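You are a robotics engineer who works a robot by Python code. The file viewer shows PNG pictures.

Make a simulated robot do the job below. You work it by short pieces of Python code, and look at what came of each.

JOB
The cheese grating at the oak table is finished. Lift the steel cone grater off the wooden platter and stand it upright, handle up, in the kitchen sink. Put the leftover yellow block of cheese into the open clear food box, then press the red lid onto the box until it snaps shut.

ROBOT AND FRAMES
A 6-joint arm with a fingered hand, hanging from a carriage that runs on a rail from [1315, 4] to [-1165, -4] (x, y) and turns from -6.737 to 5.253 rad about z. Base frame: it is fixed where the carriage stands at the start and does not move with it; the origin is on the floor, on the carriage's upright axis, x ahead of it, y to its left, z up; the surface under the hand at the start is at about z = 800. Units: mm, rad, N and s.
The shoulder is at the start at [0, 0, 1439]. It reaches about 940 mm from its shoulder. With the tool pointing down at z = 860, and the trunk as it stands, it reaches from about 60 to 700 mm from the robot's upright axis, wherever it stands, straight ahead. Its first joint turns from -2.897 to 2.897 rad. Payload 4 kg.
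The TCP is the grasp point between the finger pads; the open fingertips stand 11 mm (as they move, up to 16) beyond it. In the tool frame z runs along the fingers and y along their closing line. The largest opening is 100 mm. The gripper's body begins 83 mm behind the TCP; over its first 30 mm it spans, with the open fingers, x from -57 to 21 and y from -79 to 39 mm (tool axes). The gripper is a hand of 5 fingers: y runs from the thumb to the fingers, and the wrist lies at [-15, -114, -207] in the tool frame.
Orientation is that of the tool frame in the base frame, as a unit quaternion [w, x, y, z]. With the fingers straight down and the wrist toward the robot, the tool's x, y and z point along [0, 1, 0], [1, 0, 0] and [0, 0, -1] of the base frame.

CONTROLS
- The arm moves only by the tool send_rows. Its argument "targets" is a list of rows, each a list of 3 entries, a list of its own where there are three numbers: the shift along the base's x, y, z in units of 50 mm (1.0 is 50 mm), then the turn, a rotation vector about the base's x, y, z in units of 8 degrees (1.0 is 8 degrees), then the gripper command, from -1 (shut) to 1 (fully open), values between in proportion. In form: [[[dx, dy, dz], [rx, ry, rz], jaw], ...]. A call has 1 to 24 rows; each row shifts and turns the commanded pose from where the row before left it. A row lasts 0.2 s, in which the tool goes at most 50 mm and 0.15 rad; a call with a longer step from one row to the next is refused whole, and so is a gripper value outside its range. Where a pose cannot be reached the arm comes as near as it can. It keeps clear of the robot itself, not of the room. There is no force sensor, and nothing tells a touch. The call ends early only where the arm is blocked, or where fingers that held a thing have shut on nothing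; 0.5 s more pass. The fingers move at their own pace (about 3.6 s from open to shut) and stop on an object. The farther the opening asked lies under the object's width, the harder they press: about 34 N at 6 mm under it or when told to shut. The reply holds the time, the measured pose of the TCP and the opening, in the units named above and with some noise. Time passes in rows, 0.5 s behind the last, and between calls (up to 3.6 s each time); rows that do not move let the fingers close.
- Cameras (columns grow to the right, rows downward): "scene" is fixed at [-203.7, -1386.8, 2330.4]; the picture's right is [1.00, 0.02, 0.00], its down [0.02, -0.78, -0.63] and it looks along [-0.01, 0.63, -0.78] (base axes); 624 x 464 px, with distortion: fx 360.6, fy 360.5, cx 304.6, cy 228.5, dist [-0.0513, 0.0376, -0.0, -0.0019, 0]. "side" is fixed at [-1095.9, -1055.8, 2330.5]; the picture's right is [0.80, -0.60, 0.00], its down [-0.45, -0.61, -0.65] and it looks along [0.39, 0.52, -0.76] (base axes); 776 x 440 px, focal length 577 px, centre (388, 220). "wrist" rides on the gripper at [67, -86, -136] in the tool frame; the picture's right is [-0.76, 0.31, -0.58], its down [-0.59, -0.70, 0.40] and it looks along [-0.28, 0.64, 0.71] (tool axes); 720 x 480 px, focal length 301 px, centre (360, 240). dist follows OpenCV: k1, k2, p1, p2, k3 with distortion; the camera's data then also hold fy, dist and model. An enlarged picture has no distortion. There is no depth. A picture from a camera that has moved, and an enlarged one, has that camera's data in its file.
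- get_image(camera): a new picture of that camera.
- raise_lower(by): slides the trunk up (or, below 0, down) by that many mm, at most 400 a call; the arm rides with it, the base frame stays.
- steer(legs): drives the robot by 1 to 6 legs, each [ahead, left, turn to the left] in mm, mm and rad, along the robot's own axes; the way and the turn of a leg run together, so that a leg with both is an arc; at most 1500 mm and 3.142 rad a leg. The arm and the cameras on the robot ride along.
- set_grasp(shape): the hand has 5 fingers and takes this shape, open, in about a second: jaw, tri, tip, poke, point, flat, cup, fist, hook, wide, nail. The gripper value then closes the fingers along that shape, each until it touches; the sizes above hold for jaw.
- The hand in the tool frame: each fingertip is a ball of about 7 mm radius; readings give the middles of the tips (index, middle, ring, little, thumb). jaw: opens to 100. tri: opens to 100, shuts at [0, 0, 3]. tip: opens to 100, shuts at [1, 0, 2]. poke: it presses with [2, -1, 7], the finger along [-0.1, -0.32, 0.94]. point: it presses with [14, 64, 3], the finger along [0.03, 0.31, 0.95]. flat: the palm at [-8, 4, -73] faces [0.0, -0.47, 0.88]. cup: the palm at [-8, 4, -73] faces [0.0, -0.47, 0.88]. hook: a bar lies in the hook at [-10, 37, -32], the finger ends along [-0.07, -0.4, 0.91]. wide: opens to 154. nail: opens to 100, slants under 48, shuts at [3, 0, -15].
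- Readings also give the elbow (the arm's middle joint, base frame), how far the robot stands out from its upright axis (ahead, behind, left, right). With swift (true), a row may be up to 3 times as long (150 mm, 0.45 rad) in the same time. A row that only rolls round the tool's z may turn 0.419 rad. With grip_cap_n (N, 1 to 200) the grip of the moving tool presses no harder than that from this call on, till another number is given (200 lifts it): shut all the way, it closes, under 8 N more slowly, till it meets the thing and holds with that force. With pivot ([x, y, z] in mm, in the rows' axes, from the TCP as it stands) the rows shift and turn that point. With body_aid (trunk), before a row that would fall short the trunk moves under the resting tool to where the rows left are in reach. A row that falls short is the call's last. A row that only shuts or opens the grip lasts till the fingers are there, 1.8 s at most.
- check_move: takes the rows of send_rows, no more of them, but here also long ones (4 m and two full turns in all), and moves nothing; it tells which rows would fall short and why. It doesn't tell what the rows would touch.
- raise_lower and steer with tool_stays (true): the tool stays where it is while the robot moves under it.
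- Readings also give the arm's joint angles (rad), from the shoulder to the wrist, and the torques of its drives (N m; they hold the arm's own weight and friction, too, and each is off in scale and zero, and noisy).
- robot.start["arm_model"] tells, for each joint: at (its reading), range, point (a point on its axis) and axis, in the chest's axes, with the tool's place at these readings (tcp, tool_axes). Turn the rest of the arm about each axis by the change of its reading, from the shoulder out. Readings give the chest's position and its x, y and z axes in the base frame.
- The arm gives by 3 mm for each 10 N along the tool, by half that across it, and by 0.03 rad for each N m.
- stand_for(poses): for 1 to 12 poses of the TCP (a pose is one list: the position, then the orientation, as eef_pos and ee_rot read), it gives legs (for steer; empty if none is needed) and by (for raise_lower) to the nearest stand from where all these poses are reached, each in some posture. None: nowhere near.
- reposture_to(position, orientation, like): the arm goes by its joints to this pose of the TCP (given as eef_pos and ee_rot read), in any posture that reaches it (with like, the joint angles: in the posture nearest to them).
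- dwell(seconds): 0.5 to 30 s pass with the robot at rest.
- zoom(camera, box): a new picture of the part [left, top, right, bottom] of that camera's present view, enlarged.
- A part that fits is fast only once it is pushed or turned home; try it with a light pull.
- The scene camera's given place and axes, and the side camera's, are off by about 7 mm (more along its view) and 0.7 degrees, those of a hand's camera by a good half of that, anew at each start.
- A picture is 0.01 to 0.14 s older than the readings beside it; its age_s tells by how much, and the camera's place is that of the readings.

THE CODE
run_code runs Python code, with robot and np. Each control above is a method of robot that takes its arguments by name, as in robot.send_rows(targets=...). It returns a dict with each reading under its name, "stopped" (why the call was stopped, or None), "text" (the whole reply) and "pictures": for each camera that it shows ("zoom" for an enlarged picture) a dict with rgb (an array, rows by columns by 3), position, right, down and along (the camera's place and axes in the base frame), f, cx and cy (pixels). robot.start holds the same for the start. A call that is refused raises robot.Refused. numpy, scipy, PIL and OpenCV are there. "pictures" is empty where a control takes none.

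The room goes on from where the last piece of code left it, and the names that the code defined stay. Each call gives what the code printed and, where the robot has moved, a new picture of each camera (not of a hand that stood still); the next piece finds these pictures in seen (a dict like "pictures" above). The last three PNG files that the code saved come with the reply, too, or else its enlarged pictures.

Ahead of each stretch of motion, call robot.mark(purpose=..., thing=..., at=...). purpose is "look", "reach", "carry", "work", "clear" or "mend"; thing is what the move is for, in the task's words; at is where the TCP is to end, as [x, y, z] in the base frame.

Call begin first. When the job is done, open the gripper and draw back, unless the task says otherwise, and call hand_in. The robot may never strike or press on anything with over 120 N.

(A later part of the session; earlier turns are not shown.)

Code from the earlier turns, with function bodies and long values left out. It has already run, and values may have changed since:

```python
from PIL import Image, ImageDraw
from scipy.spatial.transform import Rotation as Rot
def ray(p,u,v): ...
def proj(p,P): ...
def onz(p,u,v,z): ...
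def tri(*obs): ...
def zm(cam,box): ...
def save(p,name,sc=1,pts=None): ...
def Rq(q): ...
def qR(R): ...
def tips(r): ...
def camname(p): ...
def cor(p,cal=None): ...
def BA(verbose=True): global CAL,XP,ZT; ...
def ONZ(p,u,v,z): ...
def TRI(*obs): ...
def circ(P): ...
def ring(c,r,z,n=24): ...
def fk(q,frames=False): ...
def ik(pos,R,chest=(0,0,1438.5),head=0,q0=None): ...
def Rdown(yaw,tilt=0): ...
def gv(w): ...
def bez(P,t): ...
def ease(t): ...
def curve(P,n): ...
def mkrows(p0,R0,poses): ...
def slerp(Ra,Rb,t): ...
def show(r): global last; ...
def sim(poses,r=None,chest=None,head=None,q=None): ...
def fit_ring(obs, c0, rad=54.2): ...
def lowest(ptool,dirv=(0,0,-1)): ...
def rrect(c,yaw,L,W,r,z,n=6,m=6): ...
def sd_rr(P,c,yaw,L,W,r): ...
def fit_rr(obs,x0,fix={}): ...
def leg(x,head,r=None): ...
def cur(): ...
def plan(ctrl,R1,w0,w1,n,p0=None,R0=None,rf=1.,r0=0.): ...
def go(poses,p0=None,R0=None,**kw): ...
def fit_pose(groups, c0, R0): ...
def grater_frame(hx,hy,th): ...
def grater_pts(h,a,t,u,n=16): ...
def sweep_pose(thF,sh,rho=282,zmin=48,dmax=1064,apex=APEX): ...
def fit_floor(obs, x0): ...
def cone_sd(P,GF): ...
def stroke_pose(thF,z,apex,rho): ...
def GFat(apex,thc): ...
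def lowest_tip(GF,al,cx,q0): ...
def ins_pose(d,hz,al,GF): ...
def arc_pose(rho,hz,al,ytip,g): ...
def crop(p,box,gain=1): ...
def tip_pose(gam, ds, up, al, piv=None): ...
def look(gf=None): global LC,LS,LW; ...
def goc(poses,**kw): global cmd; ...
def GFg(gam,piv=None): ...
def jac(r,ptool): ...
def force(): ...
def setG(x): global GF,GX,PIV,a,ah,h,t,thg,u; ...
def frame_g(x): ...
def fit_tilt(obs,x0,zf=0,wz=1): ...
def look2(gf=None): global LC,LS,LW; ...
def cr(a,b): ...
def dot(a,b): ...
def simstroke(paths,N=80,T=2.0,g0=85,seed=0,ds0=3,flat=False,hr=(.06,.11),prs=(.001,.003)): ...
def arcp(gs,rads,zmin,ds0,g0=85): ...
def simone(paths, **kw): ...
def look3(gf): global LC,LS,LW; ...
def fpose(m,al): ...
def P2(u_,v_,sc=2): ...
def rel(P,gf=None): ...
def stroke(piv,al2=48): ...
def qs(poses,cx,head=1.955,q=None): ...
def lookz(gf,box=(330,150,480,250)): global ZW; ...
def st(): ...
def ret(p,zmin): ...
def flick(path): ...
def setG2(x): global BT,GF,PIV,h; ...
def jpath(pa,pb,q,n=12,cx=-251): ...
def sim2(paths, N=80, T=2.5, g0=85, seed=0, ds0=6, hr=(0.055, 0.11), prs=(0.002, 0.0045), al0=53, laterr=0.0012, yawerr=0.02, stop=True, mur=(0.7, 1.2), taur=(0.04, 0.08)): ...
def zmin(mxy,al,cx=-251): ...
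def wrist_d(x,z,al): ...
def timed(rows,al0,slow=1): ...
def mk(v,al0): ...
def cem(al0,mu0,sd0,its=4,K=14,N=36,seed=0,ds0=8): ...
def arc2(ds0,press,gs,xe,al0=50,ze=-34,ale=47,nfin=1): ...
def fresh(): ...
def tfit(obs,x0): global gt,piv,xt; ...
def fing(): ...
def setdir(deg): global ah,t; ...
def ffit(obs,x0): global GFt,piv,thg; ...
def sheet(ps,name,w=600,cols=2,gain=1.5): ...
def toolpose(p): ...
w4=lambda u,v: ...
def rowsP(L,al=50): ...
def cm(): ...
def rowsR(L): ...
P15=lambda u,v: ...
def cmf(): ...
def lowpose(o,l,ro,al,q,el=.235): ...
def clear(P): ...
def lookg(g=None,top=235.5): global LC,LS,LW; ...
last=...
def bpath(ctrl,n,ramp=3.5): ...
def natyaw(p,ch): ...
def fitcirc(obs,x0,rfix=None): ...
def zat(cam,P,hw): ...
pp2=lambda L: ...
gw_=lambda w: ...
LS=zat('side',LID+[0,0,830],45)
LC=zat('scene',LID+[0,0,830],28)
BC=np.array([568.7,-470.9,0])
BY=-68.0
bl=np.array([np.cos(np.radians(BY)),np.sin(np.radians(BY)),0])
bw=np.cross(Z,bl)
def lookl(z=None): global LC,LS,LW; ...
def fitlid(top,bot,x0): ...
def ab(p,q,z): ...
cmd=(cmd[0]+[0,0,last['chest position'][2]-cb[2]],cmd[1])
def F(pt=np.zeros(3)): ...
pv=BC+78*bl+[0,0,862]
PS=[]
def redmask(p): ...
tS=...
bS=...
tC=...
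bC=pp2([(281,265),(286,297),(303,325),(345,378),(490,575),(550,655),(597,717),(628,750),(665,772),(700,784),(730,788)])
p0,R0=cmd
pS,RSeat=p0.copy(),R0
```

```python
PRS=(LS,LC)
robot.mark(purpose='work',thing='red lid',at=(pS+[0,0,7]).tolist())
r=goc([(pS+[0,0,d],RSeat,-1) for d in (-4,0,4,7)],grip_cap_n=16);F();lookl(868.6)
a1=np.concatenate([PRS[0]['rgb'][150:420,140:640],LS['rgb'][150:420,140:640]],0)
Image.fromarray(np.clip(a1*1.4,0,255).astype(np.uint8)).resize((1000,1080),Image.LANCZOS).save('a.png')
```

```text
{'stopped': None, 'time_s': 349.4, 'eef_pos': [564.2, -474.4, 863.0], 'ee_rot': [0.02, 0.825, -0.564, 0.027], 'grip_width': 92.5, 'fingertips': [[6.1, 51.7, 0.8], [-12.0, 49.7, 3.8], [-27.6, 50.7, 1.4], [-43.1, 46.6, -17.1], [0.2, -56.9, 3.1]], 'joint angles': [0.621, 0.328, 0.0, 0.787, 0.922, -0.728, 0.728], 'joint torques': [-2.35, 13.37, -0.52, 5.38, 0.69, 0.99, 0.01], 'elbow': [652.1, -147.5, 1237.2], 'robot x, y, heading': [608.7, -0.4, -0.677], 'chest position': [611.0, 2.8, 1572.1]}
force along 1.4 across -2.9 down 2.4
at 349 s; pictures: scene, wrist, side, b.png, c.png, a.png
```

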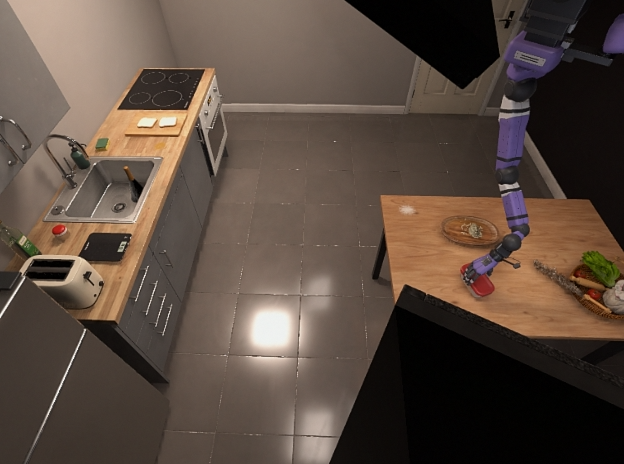

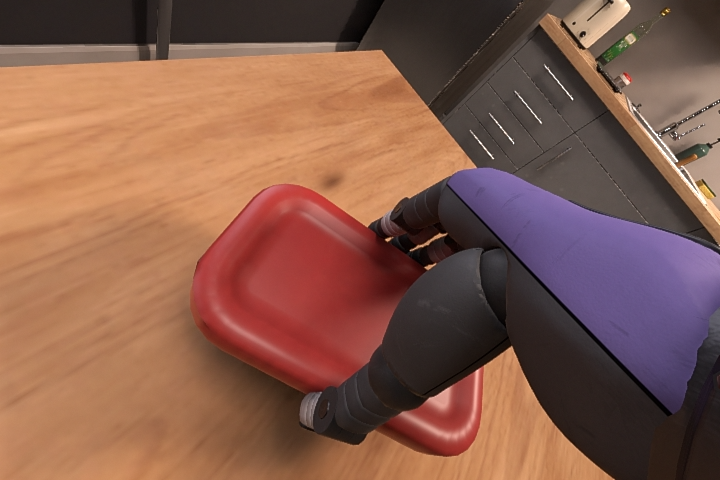

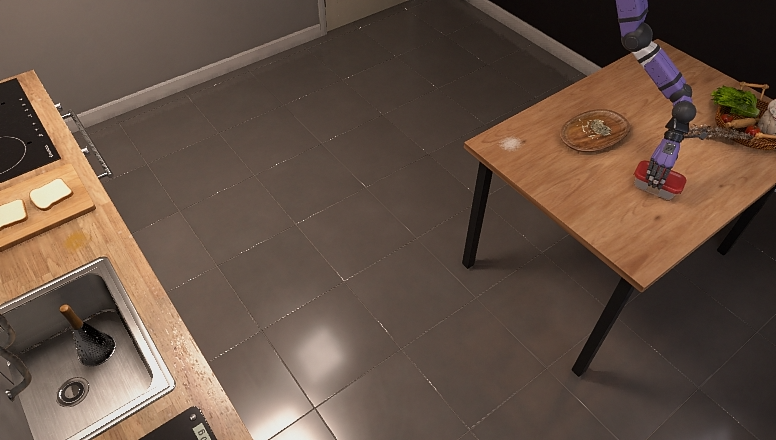

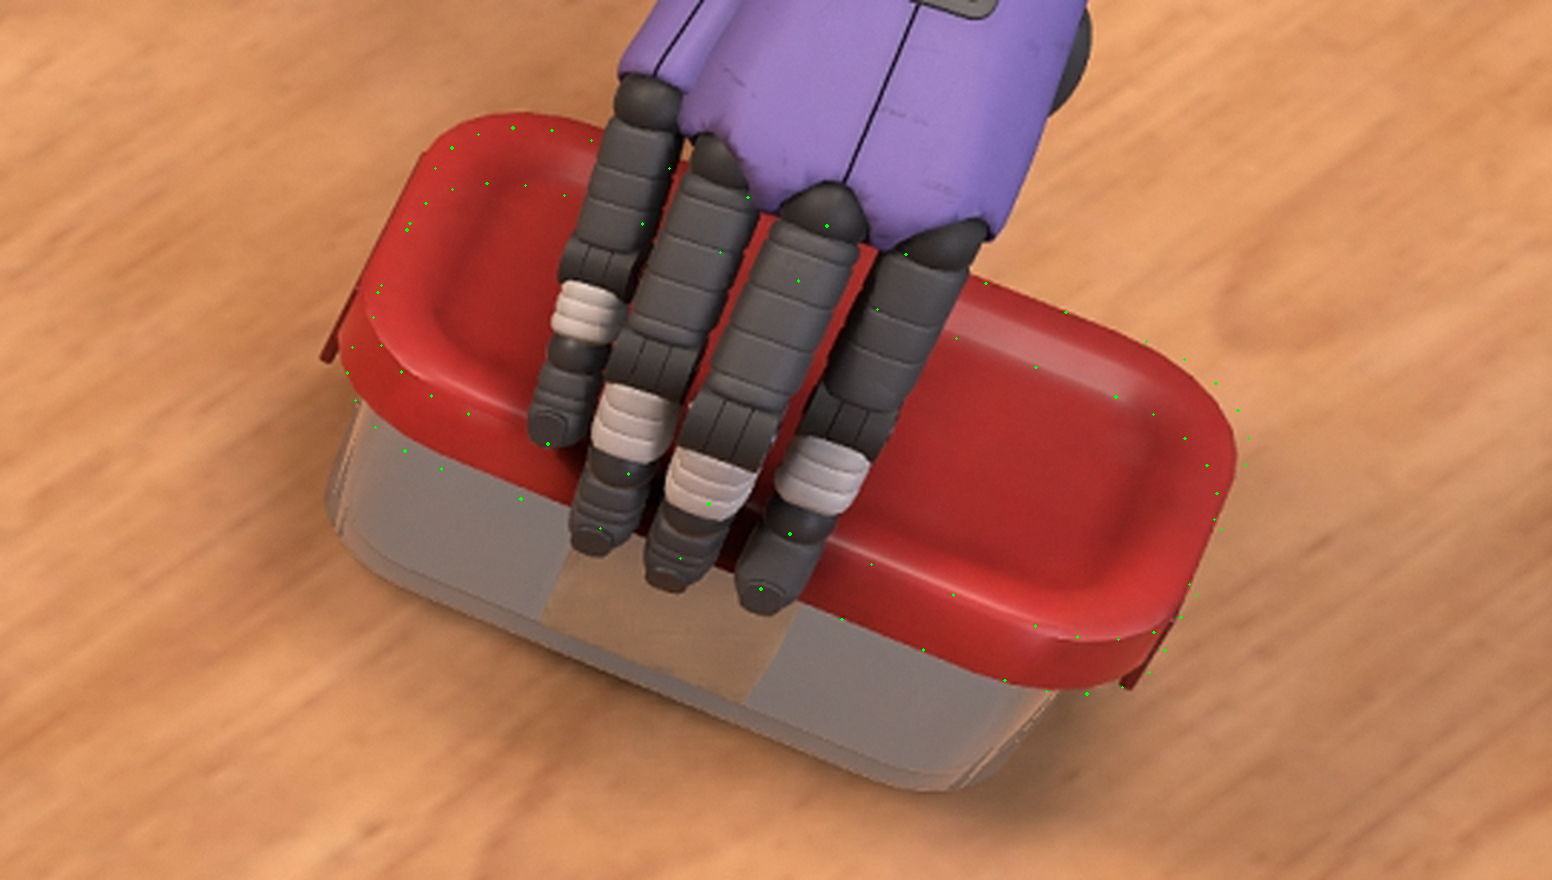

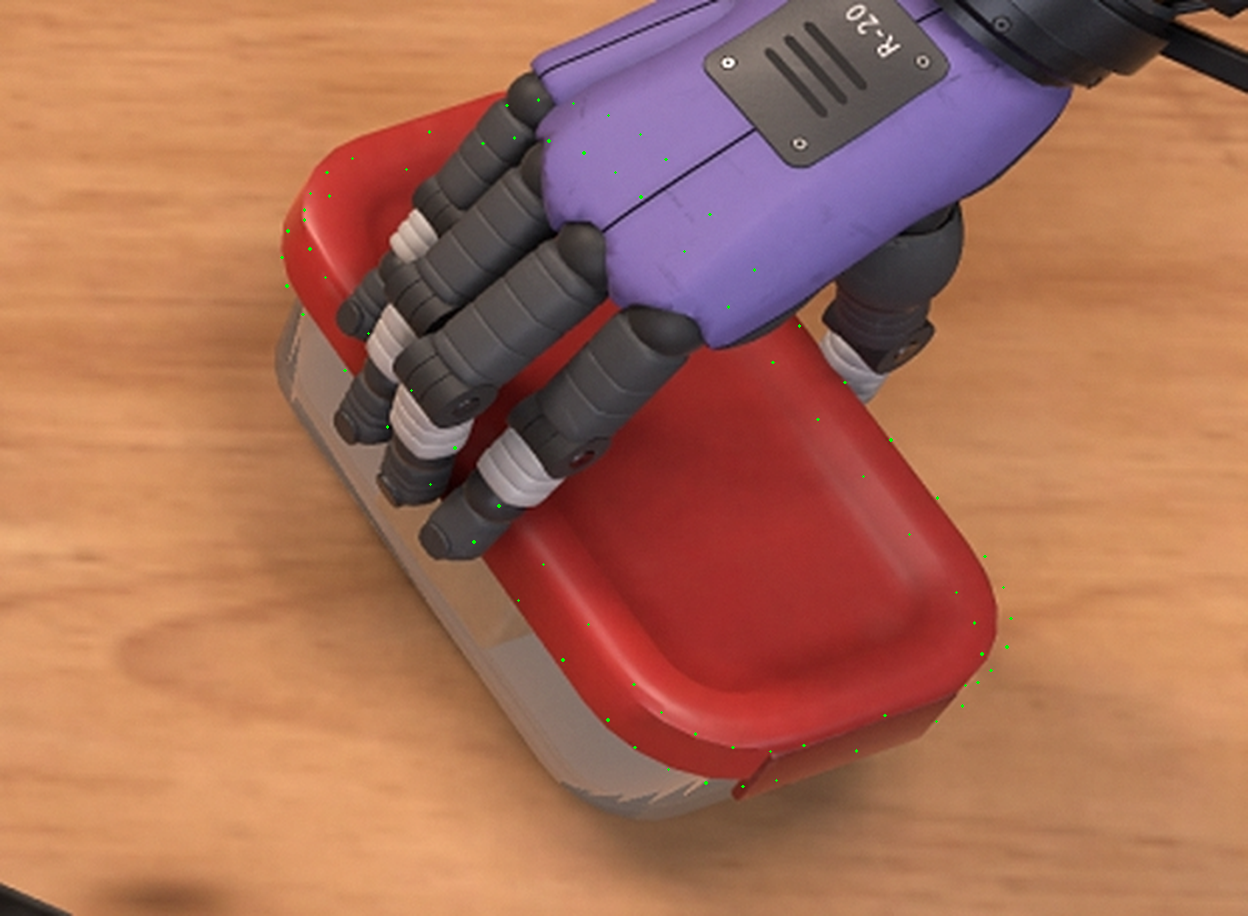

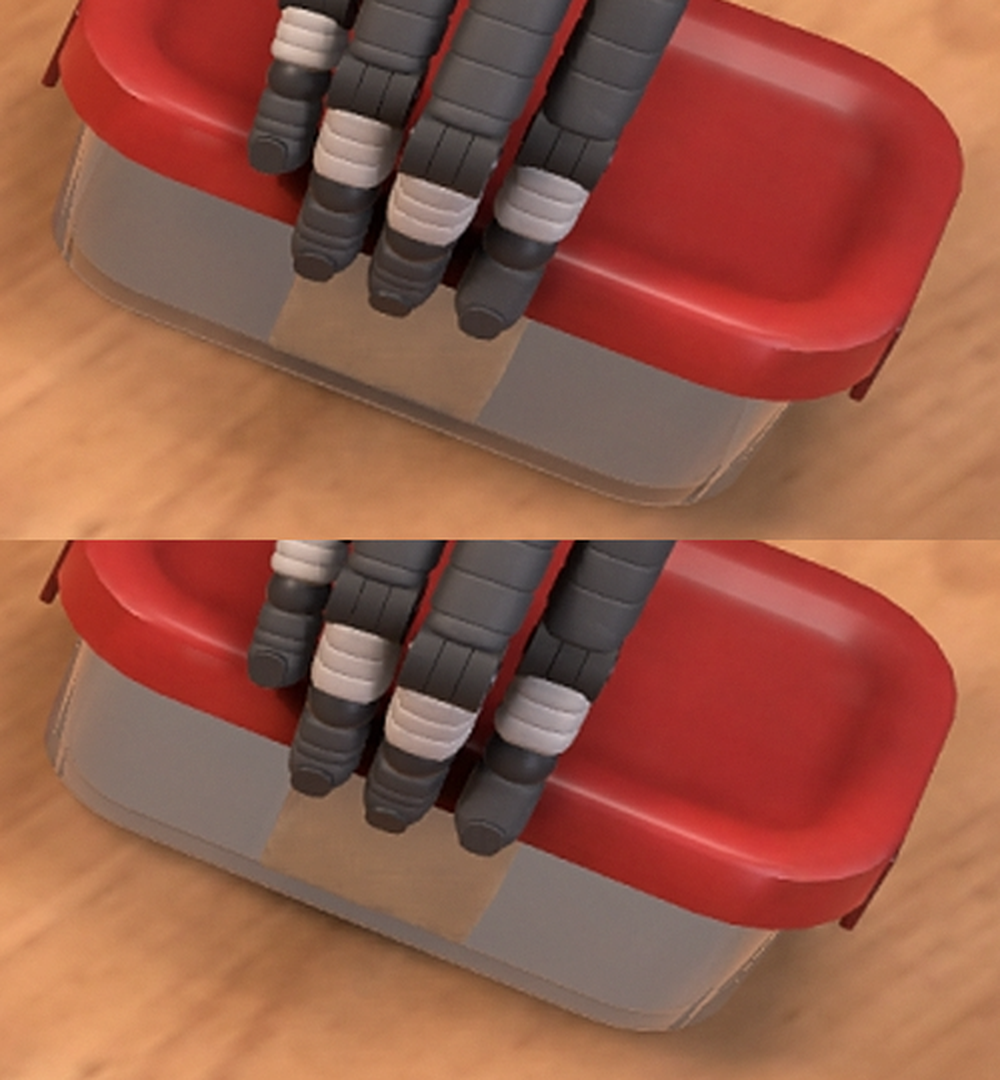

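```python
print(pS, cmd[0] if isinstance(cmd,(tuple,list)) else cmd)
robot.mark(purpose='carry',thing='clear food box',at=pS.tolist())
r=goc([(pS+np.array([0,0,3.]),RSeat,-1),(pS+np.array([0,0,-0.5]),RSeat,-1)])
try: print(r['text'])
except Exception as e: print(r)
```

```text
[ 566.074 -474.545  857.154] [ 566.074 -474.545  864.154]
{'stopped': None, 'time_s': 350.1, 'eef_pos': [564.0, -475.7, 859.9], 'ee_rot': [0.022, 0.825, -0.564, 0.028], 'grip_width': 95.0, 'fingertips': [[6.1, 51.7, 0.8], [-11.2, 50.2, 4.2], [-27.6, 50.7, 1.4], [-43.1, 46.6, -17.1], [0.3, -57.8, 2.9]], 'joint angles': [0.623, 0.34, 0.0, 0.752, 0.904, -0.709, 0.756], 'joint torques': [-2.04, 11.68, -0.32, 3.36, -0.15, 0.56, 0.02], 'elbow': [653.9, -150.6, 1236.5], 'robot x, y, heading': [608.7, -0.4, -0.677], 'chest position': [611.0, 2.7, 1572.3]}
time_s: 350.1
eef_pos: [564.0, -475.7, 859.9]
ee_rot: [0.022, 0.825, -0.564, 0.028]
grip_width: 95.0
shape: wide
fingertips: [[6.1, 51.7, 0.8], [-11.2, 50.2, 4.2], [-27.6, 50.7, 1.4], [-43.1, 46.6, -17.1], [0.3, -57.8, 2.9]]
joint angles: [0.623, 0.34, 0.0, 0.752, 0.904, -0.709, 0.756]
joint torques: [-2.04, 11.68, -0.32, 3.36, -0.15, 0.56, 0.02]
elbow: [653.9, -150.6, 1236.5]
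joints allow a turn about the tool's z of: [0.349, -2.094]
trunk travel left (down, up): [-525.0, 75.0]
robot x, y, heading: [608.7, -0.4, -0.677]
stands out: [382.0, 99.0, 99.0, 460.0]
chest position: [611.0, 2.7, 1572.3]
chest axes: [[0.7793, -0.6266, 0.0], [0.6266, 0.7793, 0.0001], [0.0, -0.0001, 1.0]]
at 350 s; pictures: scene, wrist, side
```

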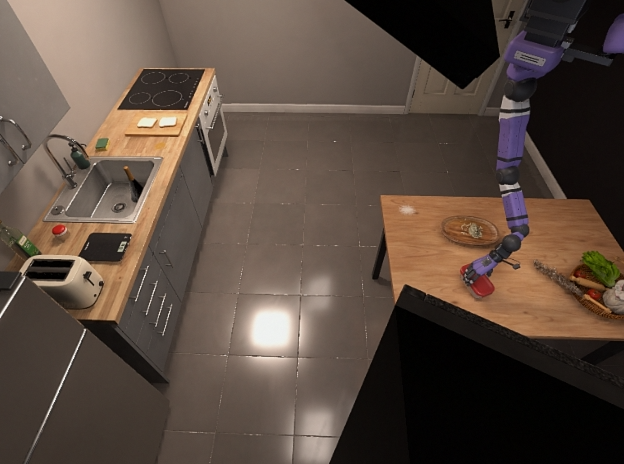

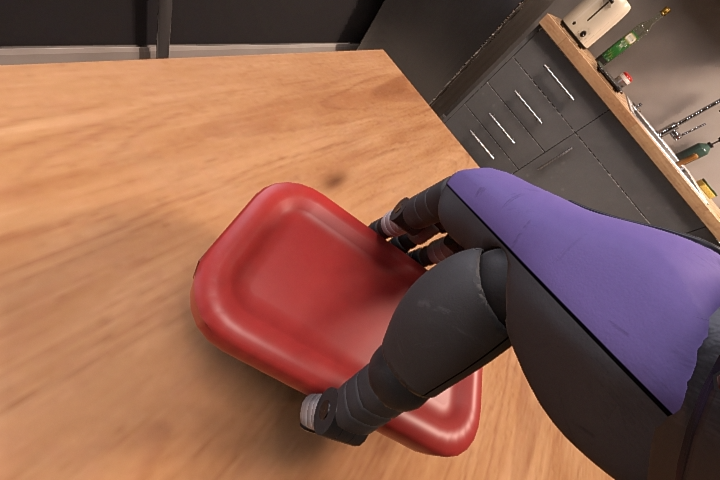

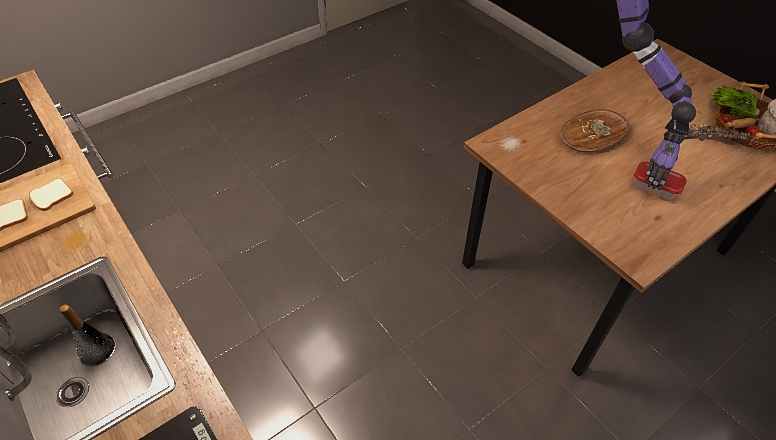

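```python
p0=cmd[0].copy()
pE=p0+np.array([5,15,130.])
robot.mark(purpose='clear',thing='red lid',at=pE.tolist())
r=goc([(p0,RSeat,gw_(120))])
print(r['eef_pos'],r['grip_width'],r['fingertips'])
```

```text
{'stopped': None, 'time_s': 351.4, 'eef_pos': [565.0, -472.9, 857.3], 'ee_rot': [0.02, 0.825, -0.564, 0.027], 'grip_width': 119.5, 'fingertips': [[6.6, 66.4, -6.1], [-12.3, 66.5, -1.8], [-27.3, 67.9, -7.1], [-43.5, 63.4, -28.4], [0.1, -67.9, -2.0]], 'joint angles': [0.625, 0.342, 0.0, 0.742, 0.895, -0.705, 0.761], 'joint torques': [-2.24, 11.84, -0.47, 4.8, 0.61, 0.53, 0.03], 'elbow': [656.0, -153.6, 1234.8], 'robot x, y, heading': [608.7, -0.4, -0.677], 'chest position': [611.0, 2.6, 1572.1]}
[565.0, -472.9, 857.3] 119.5 [[6.6, 66.4, -6.1], [-12.3, 66.5, -1.8], [-27.3, 67.9, -7.1], [-43.5, 63.4, -28.4], [0.1, -67.9, -2.0]]
at 351 s; pictures: scene, wrist, side
```

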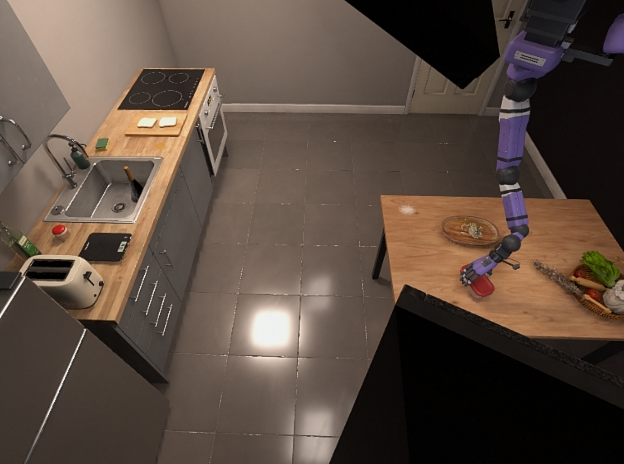

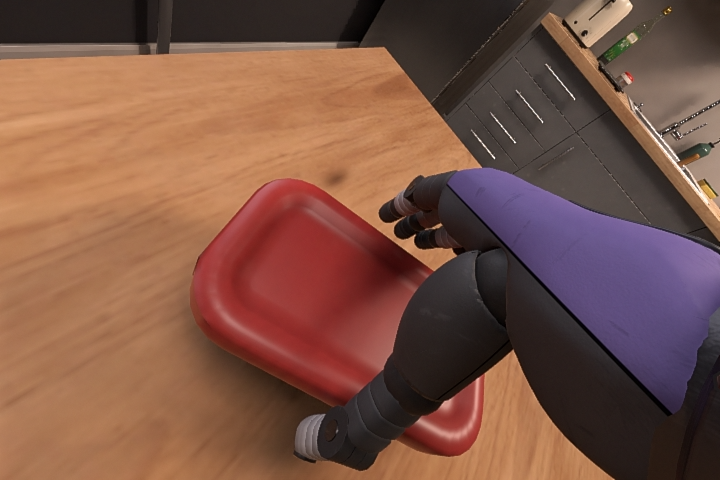

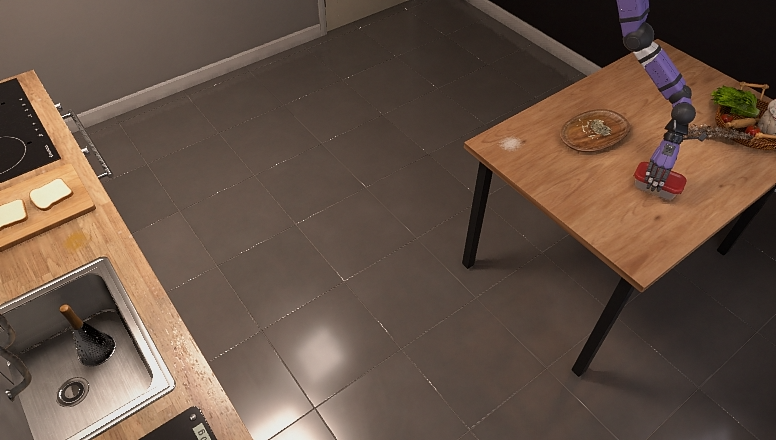

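```python
pE=p0+np.array([20,45,140.])
X,s,st=bpath([p0,p0+[0,0,70],p0+[0,0,110],pE],8,3)
print(st)
posesE=[(x,RSeat,gw_(120+ (154-120)*k)) for x,k in zip(X,s)]
prev=p0;rows=[]
for x,_,g in posesE:
    rows.append([((x-prev)/50).tolist(),[0,0,0],g]);prev=x
print(robot.check_move(targets=rows)['text'])
```

```text
26.206235115926457
would fall short: row 6, 7, 8 (row 6: joint 4 at its end (1 is at the shoulder); short by 5.0 mm and 0.0 rad; the last pose is in reach with the trunk moved by 50.0 mm; with body_aid the robot looks for a place from which the rows are in reach)
fingertips at the last pose, as now bent (base frame): [[526.0, -459.0, 1003.0], [518.0, -443.0, 998.0], [512.0, -428.0, 1001.0], [510.0, -411.0, 1022.0], [649.0, -405.0, 999.0]]
at 351 s; pictures: scene, wrist, side
```

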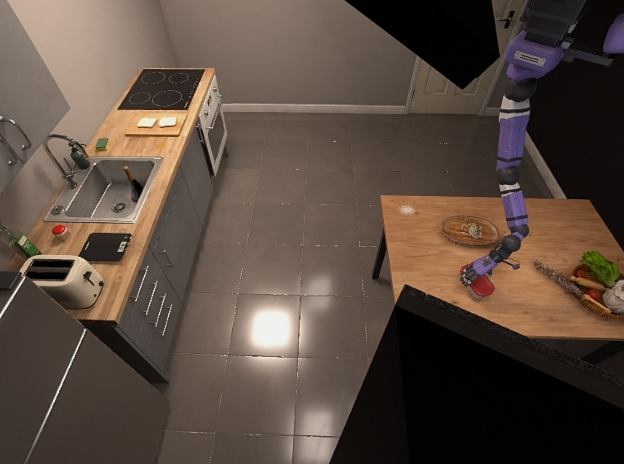

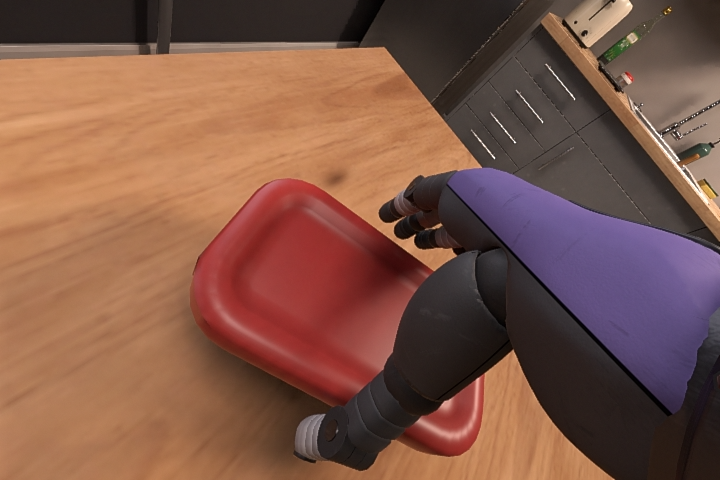

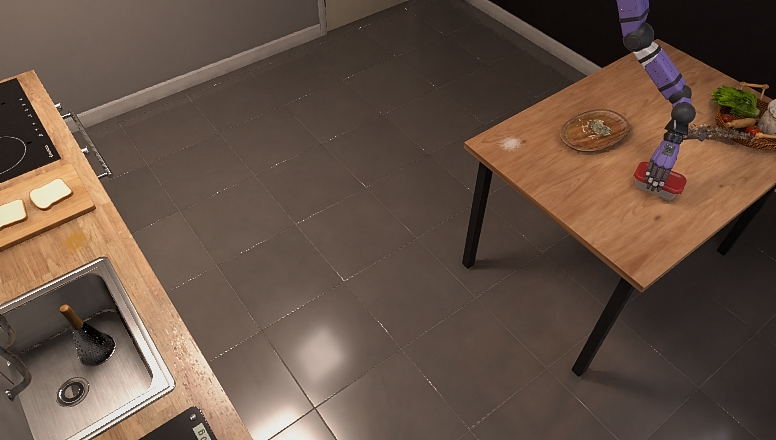

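```python
done=False
for d in ([0,0,130.],[0,0,115.],[0,-10,115.],[0,0,100.]):
    pE=p0+np.array(d)
    X,s,st=bpath([p0,p0+[0,0,60],pE],7,3)
    posesE=[(x,RSeat,gw_(120+ (150-120)*k)) for x,k in zip(X,s)]
    prev=p0;rows=[]
    for x,_,g in posesE:
        rows.append([((x-prev)/50).tolist(),[0,0,0],g]);prev=x
    t=robot.check_move(targets=rows)['text'];print(d,t[:160])
    if 'would fall short: row' not in t:
        robot.mark(purpose='clear',thing='red lid',at=pE.tolist())
        r=goc(posesE);done=True;break
print(done)
```

```text
[0, 0, 130.0] every row is in reach
fingertips at the last pose, as now bent (base frame): [[506.0, -504.0, 993.0], [498.0, -488.0, 988.0], [492.0, -473.0, 991.0], [490.0, -4
{'stopped': None, 'time_s': 353.3, 'eef_pos': [565.7, -472.5, 985.9], 'ee_rot': [0.02, 0.825, -0.564, 0.029], 'grip_width': 149.3, 'fingertips': [[6.9, 79.1, -17.3], [-11.0, 82.0, -14.8], [-26.6, 82.7, -17.7], [-46.6, 74.0, -40.2], [-0.6, -83.2, -12.6]], 'joint angles': [0.579, 0.283, 0.0, 1.297, 1.428, -0.922, 0.105], 'joint torques': [-2.39, 12.85, -0.07, 4.98, -0.19, 0.86, 0.06], 'elbow': [655.1, -127.4, 1222.6], 'robot x, y, heading': [608.7, -0.4, -0.677], 'chest position': [611.0, 2.7, 1572.1]}
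True
at 353 s; pictures: scene, wrist, side
```

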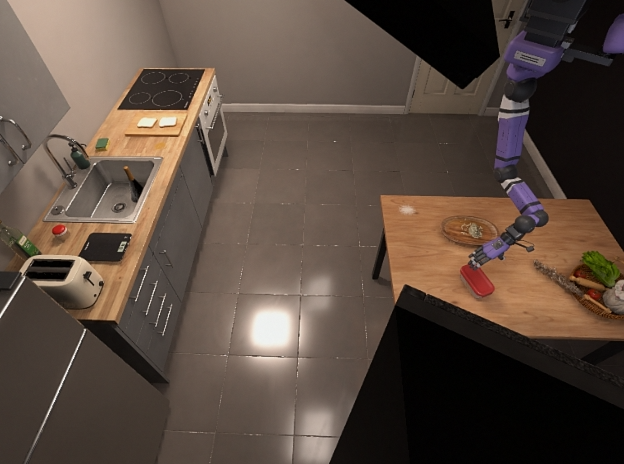

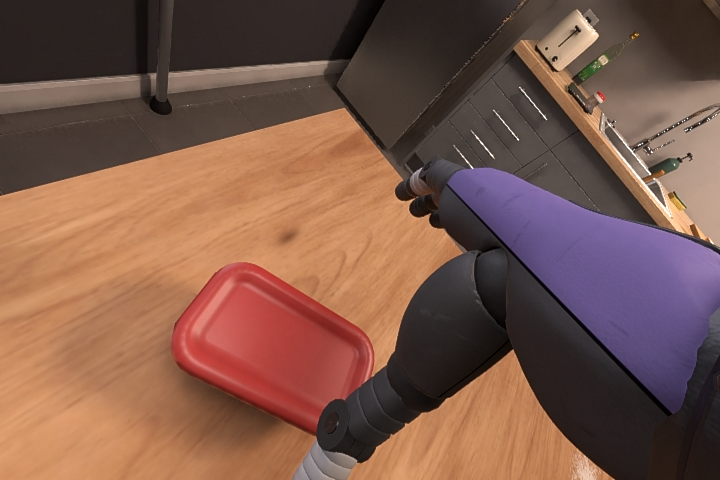

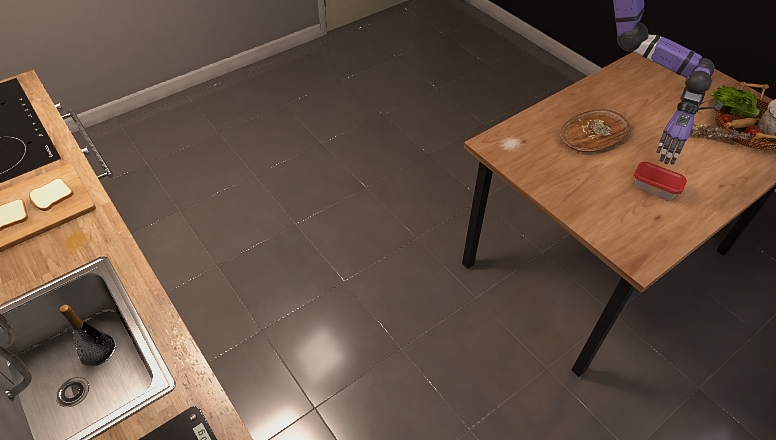

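```python
from PIL import Image
a=robot.zoom(camera='side',box=[615,145,705,215])['pictures']['zoom']['rgb']
b=robot.zoom(camera='side',box=[0,260,220,420])['pictures']['zoom']['rgb']
c=robot.zoom(camera='scene',box=[430,240,530,315])['pictures']['zoom']['rgb']
for n,i in (('fa',a),('fb',b),('fc',c)): Image.fromarray(np.asarray(i,dtype=np.uint8)).save(n+'.png')
```

```text
at 353 s; pictures: fa.png, fb.png, fc.png
```

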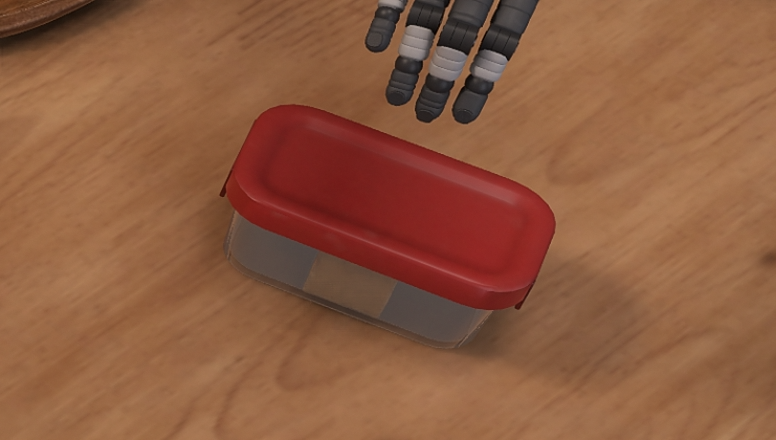

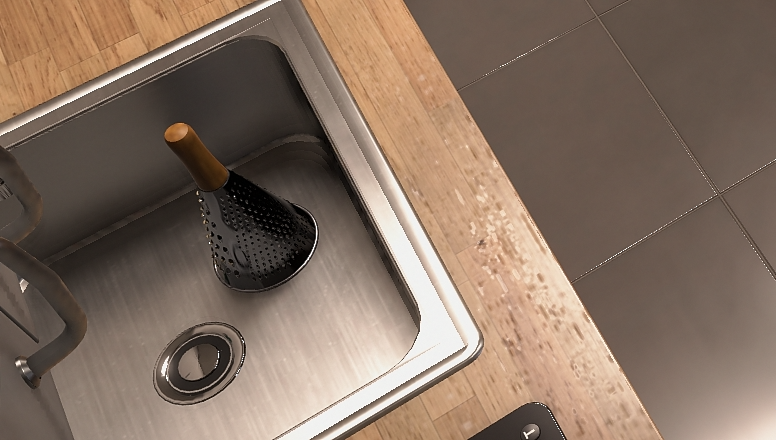

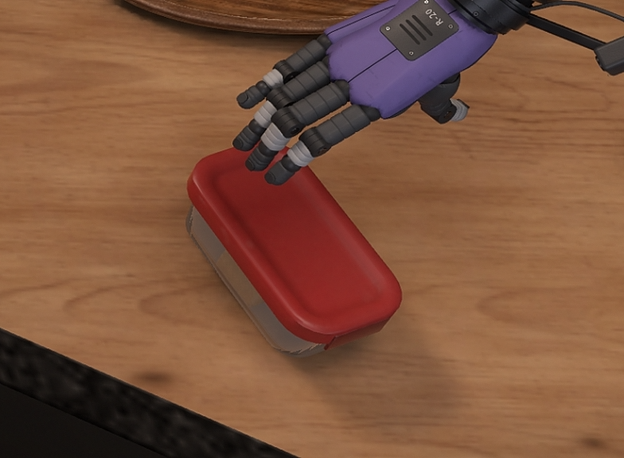

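Request:
hand_in()

```text
Handed in.
```

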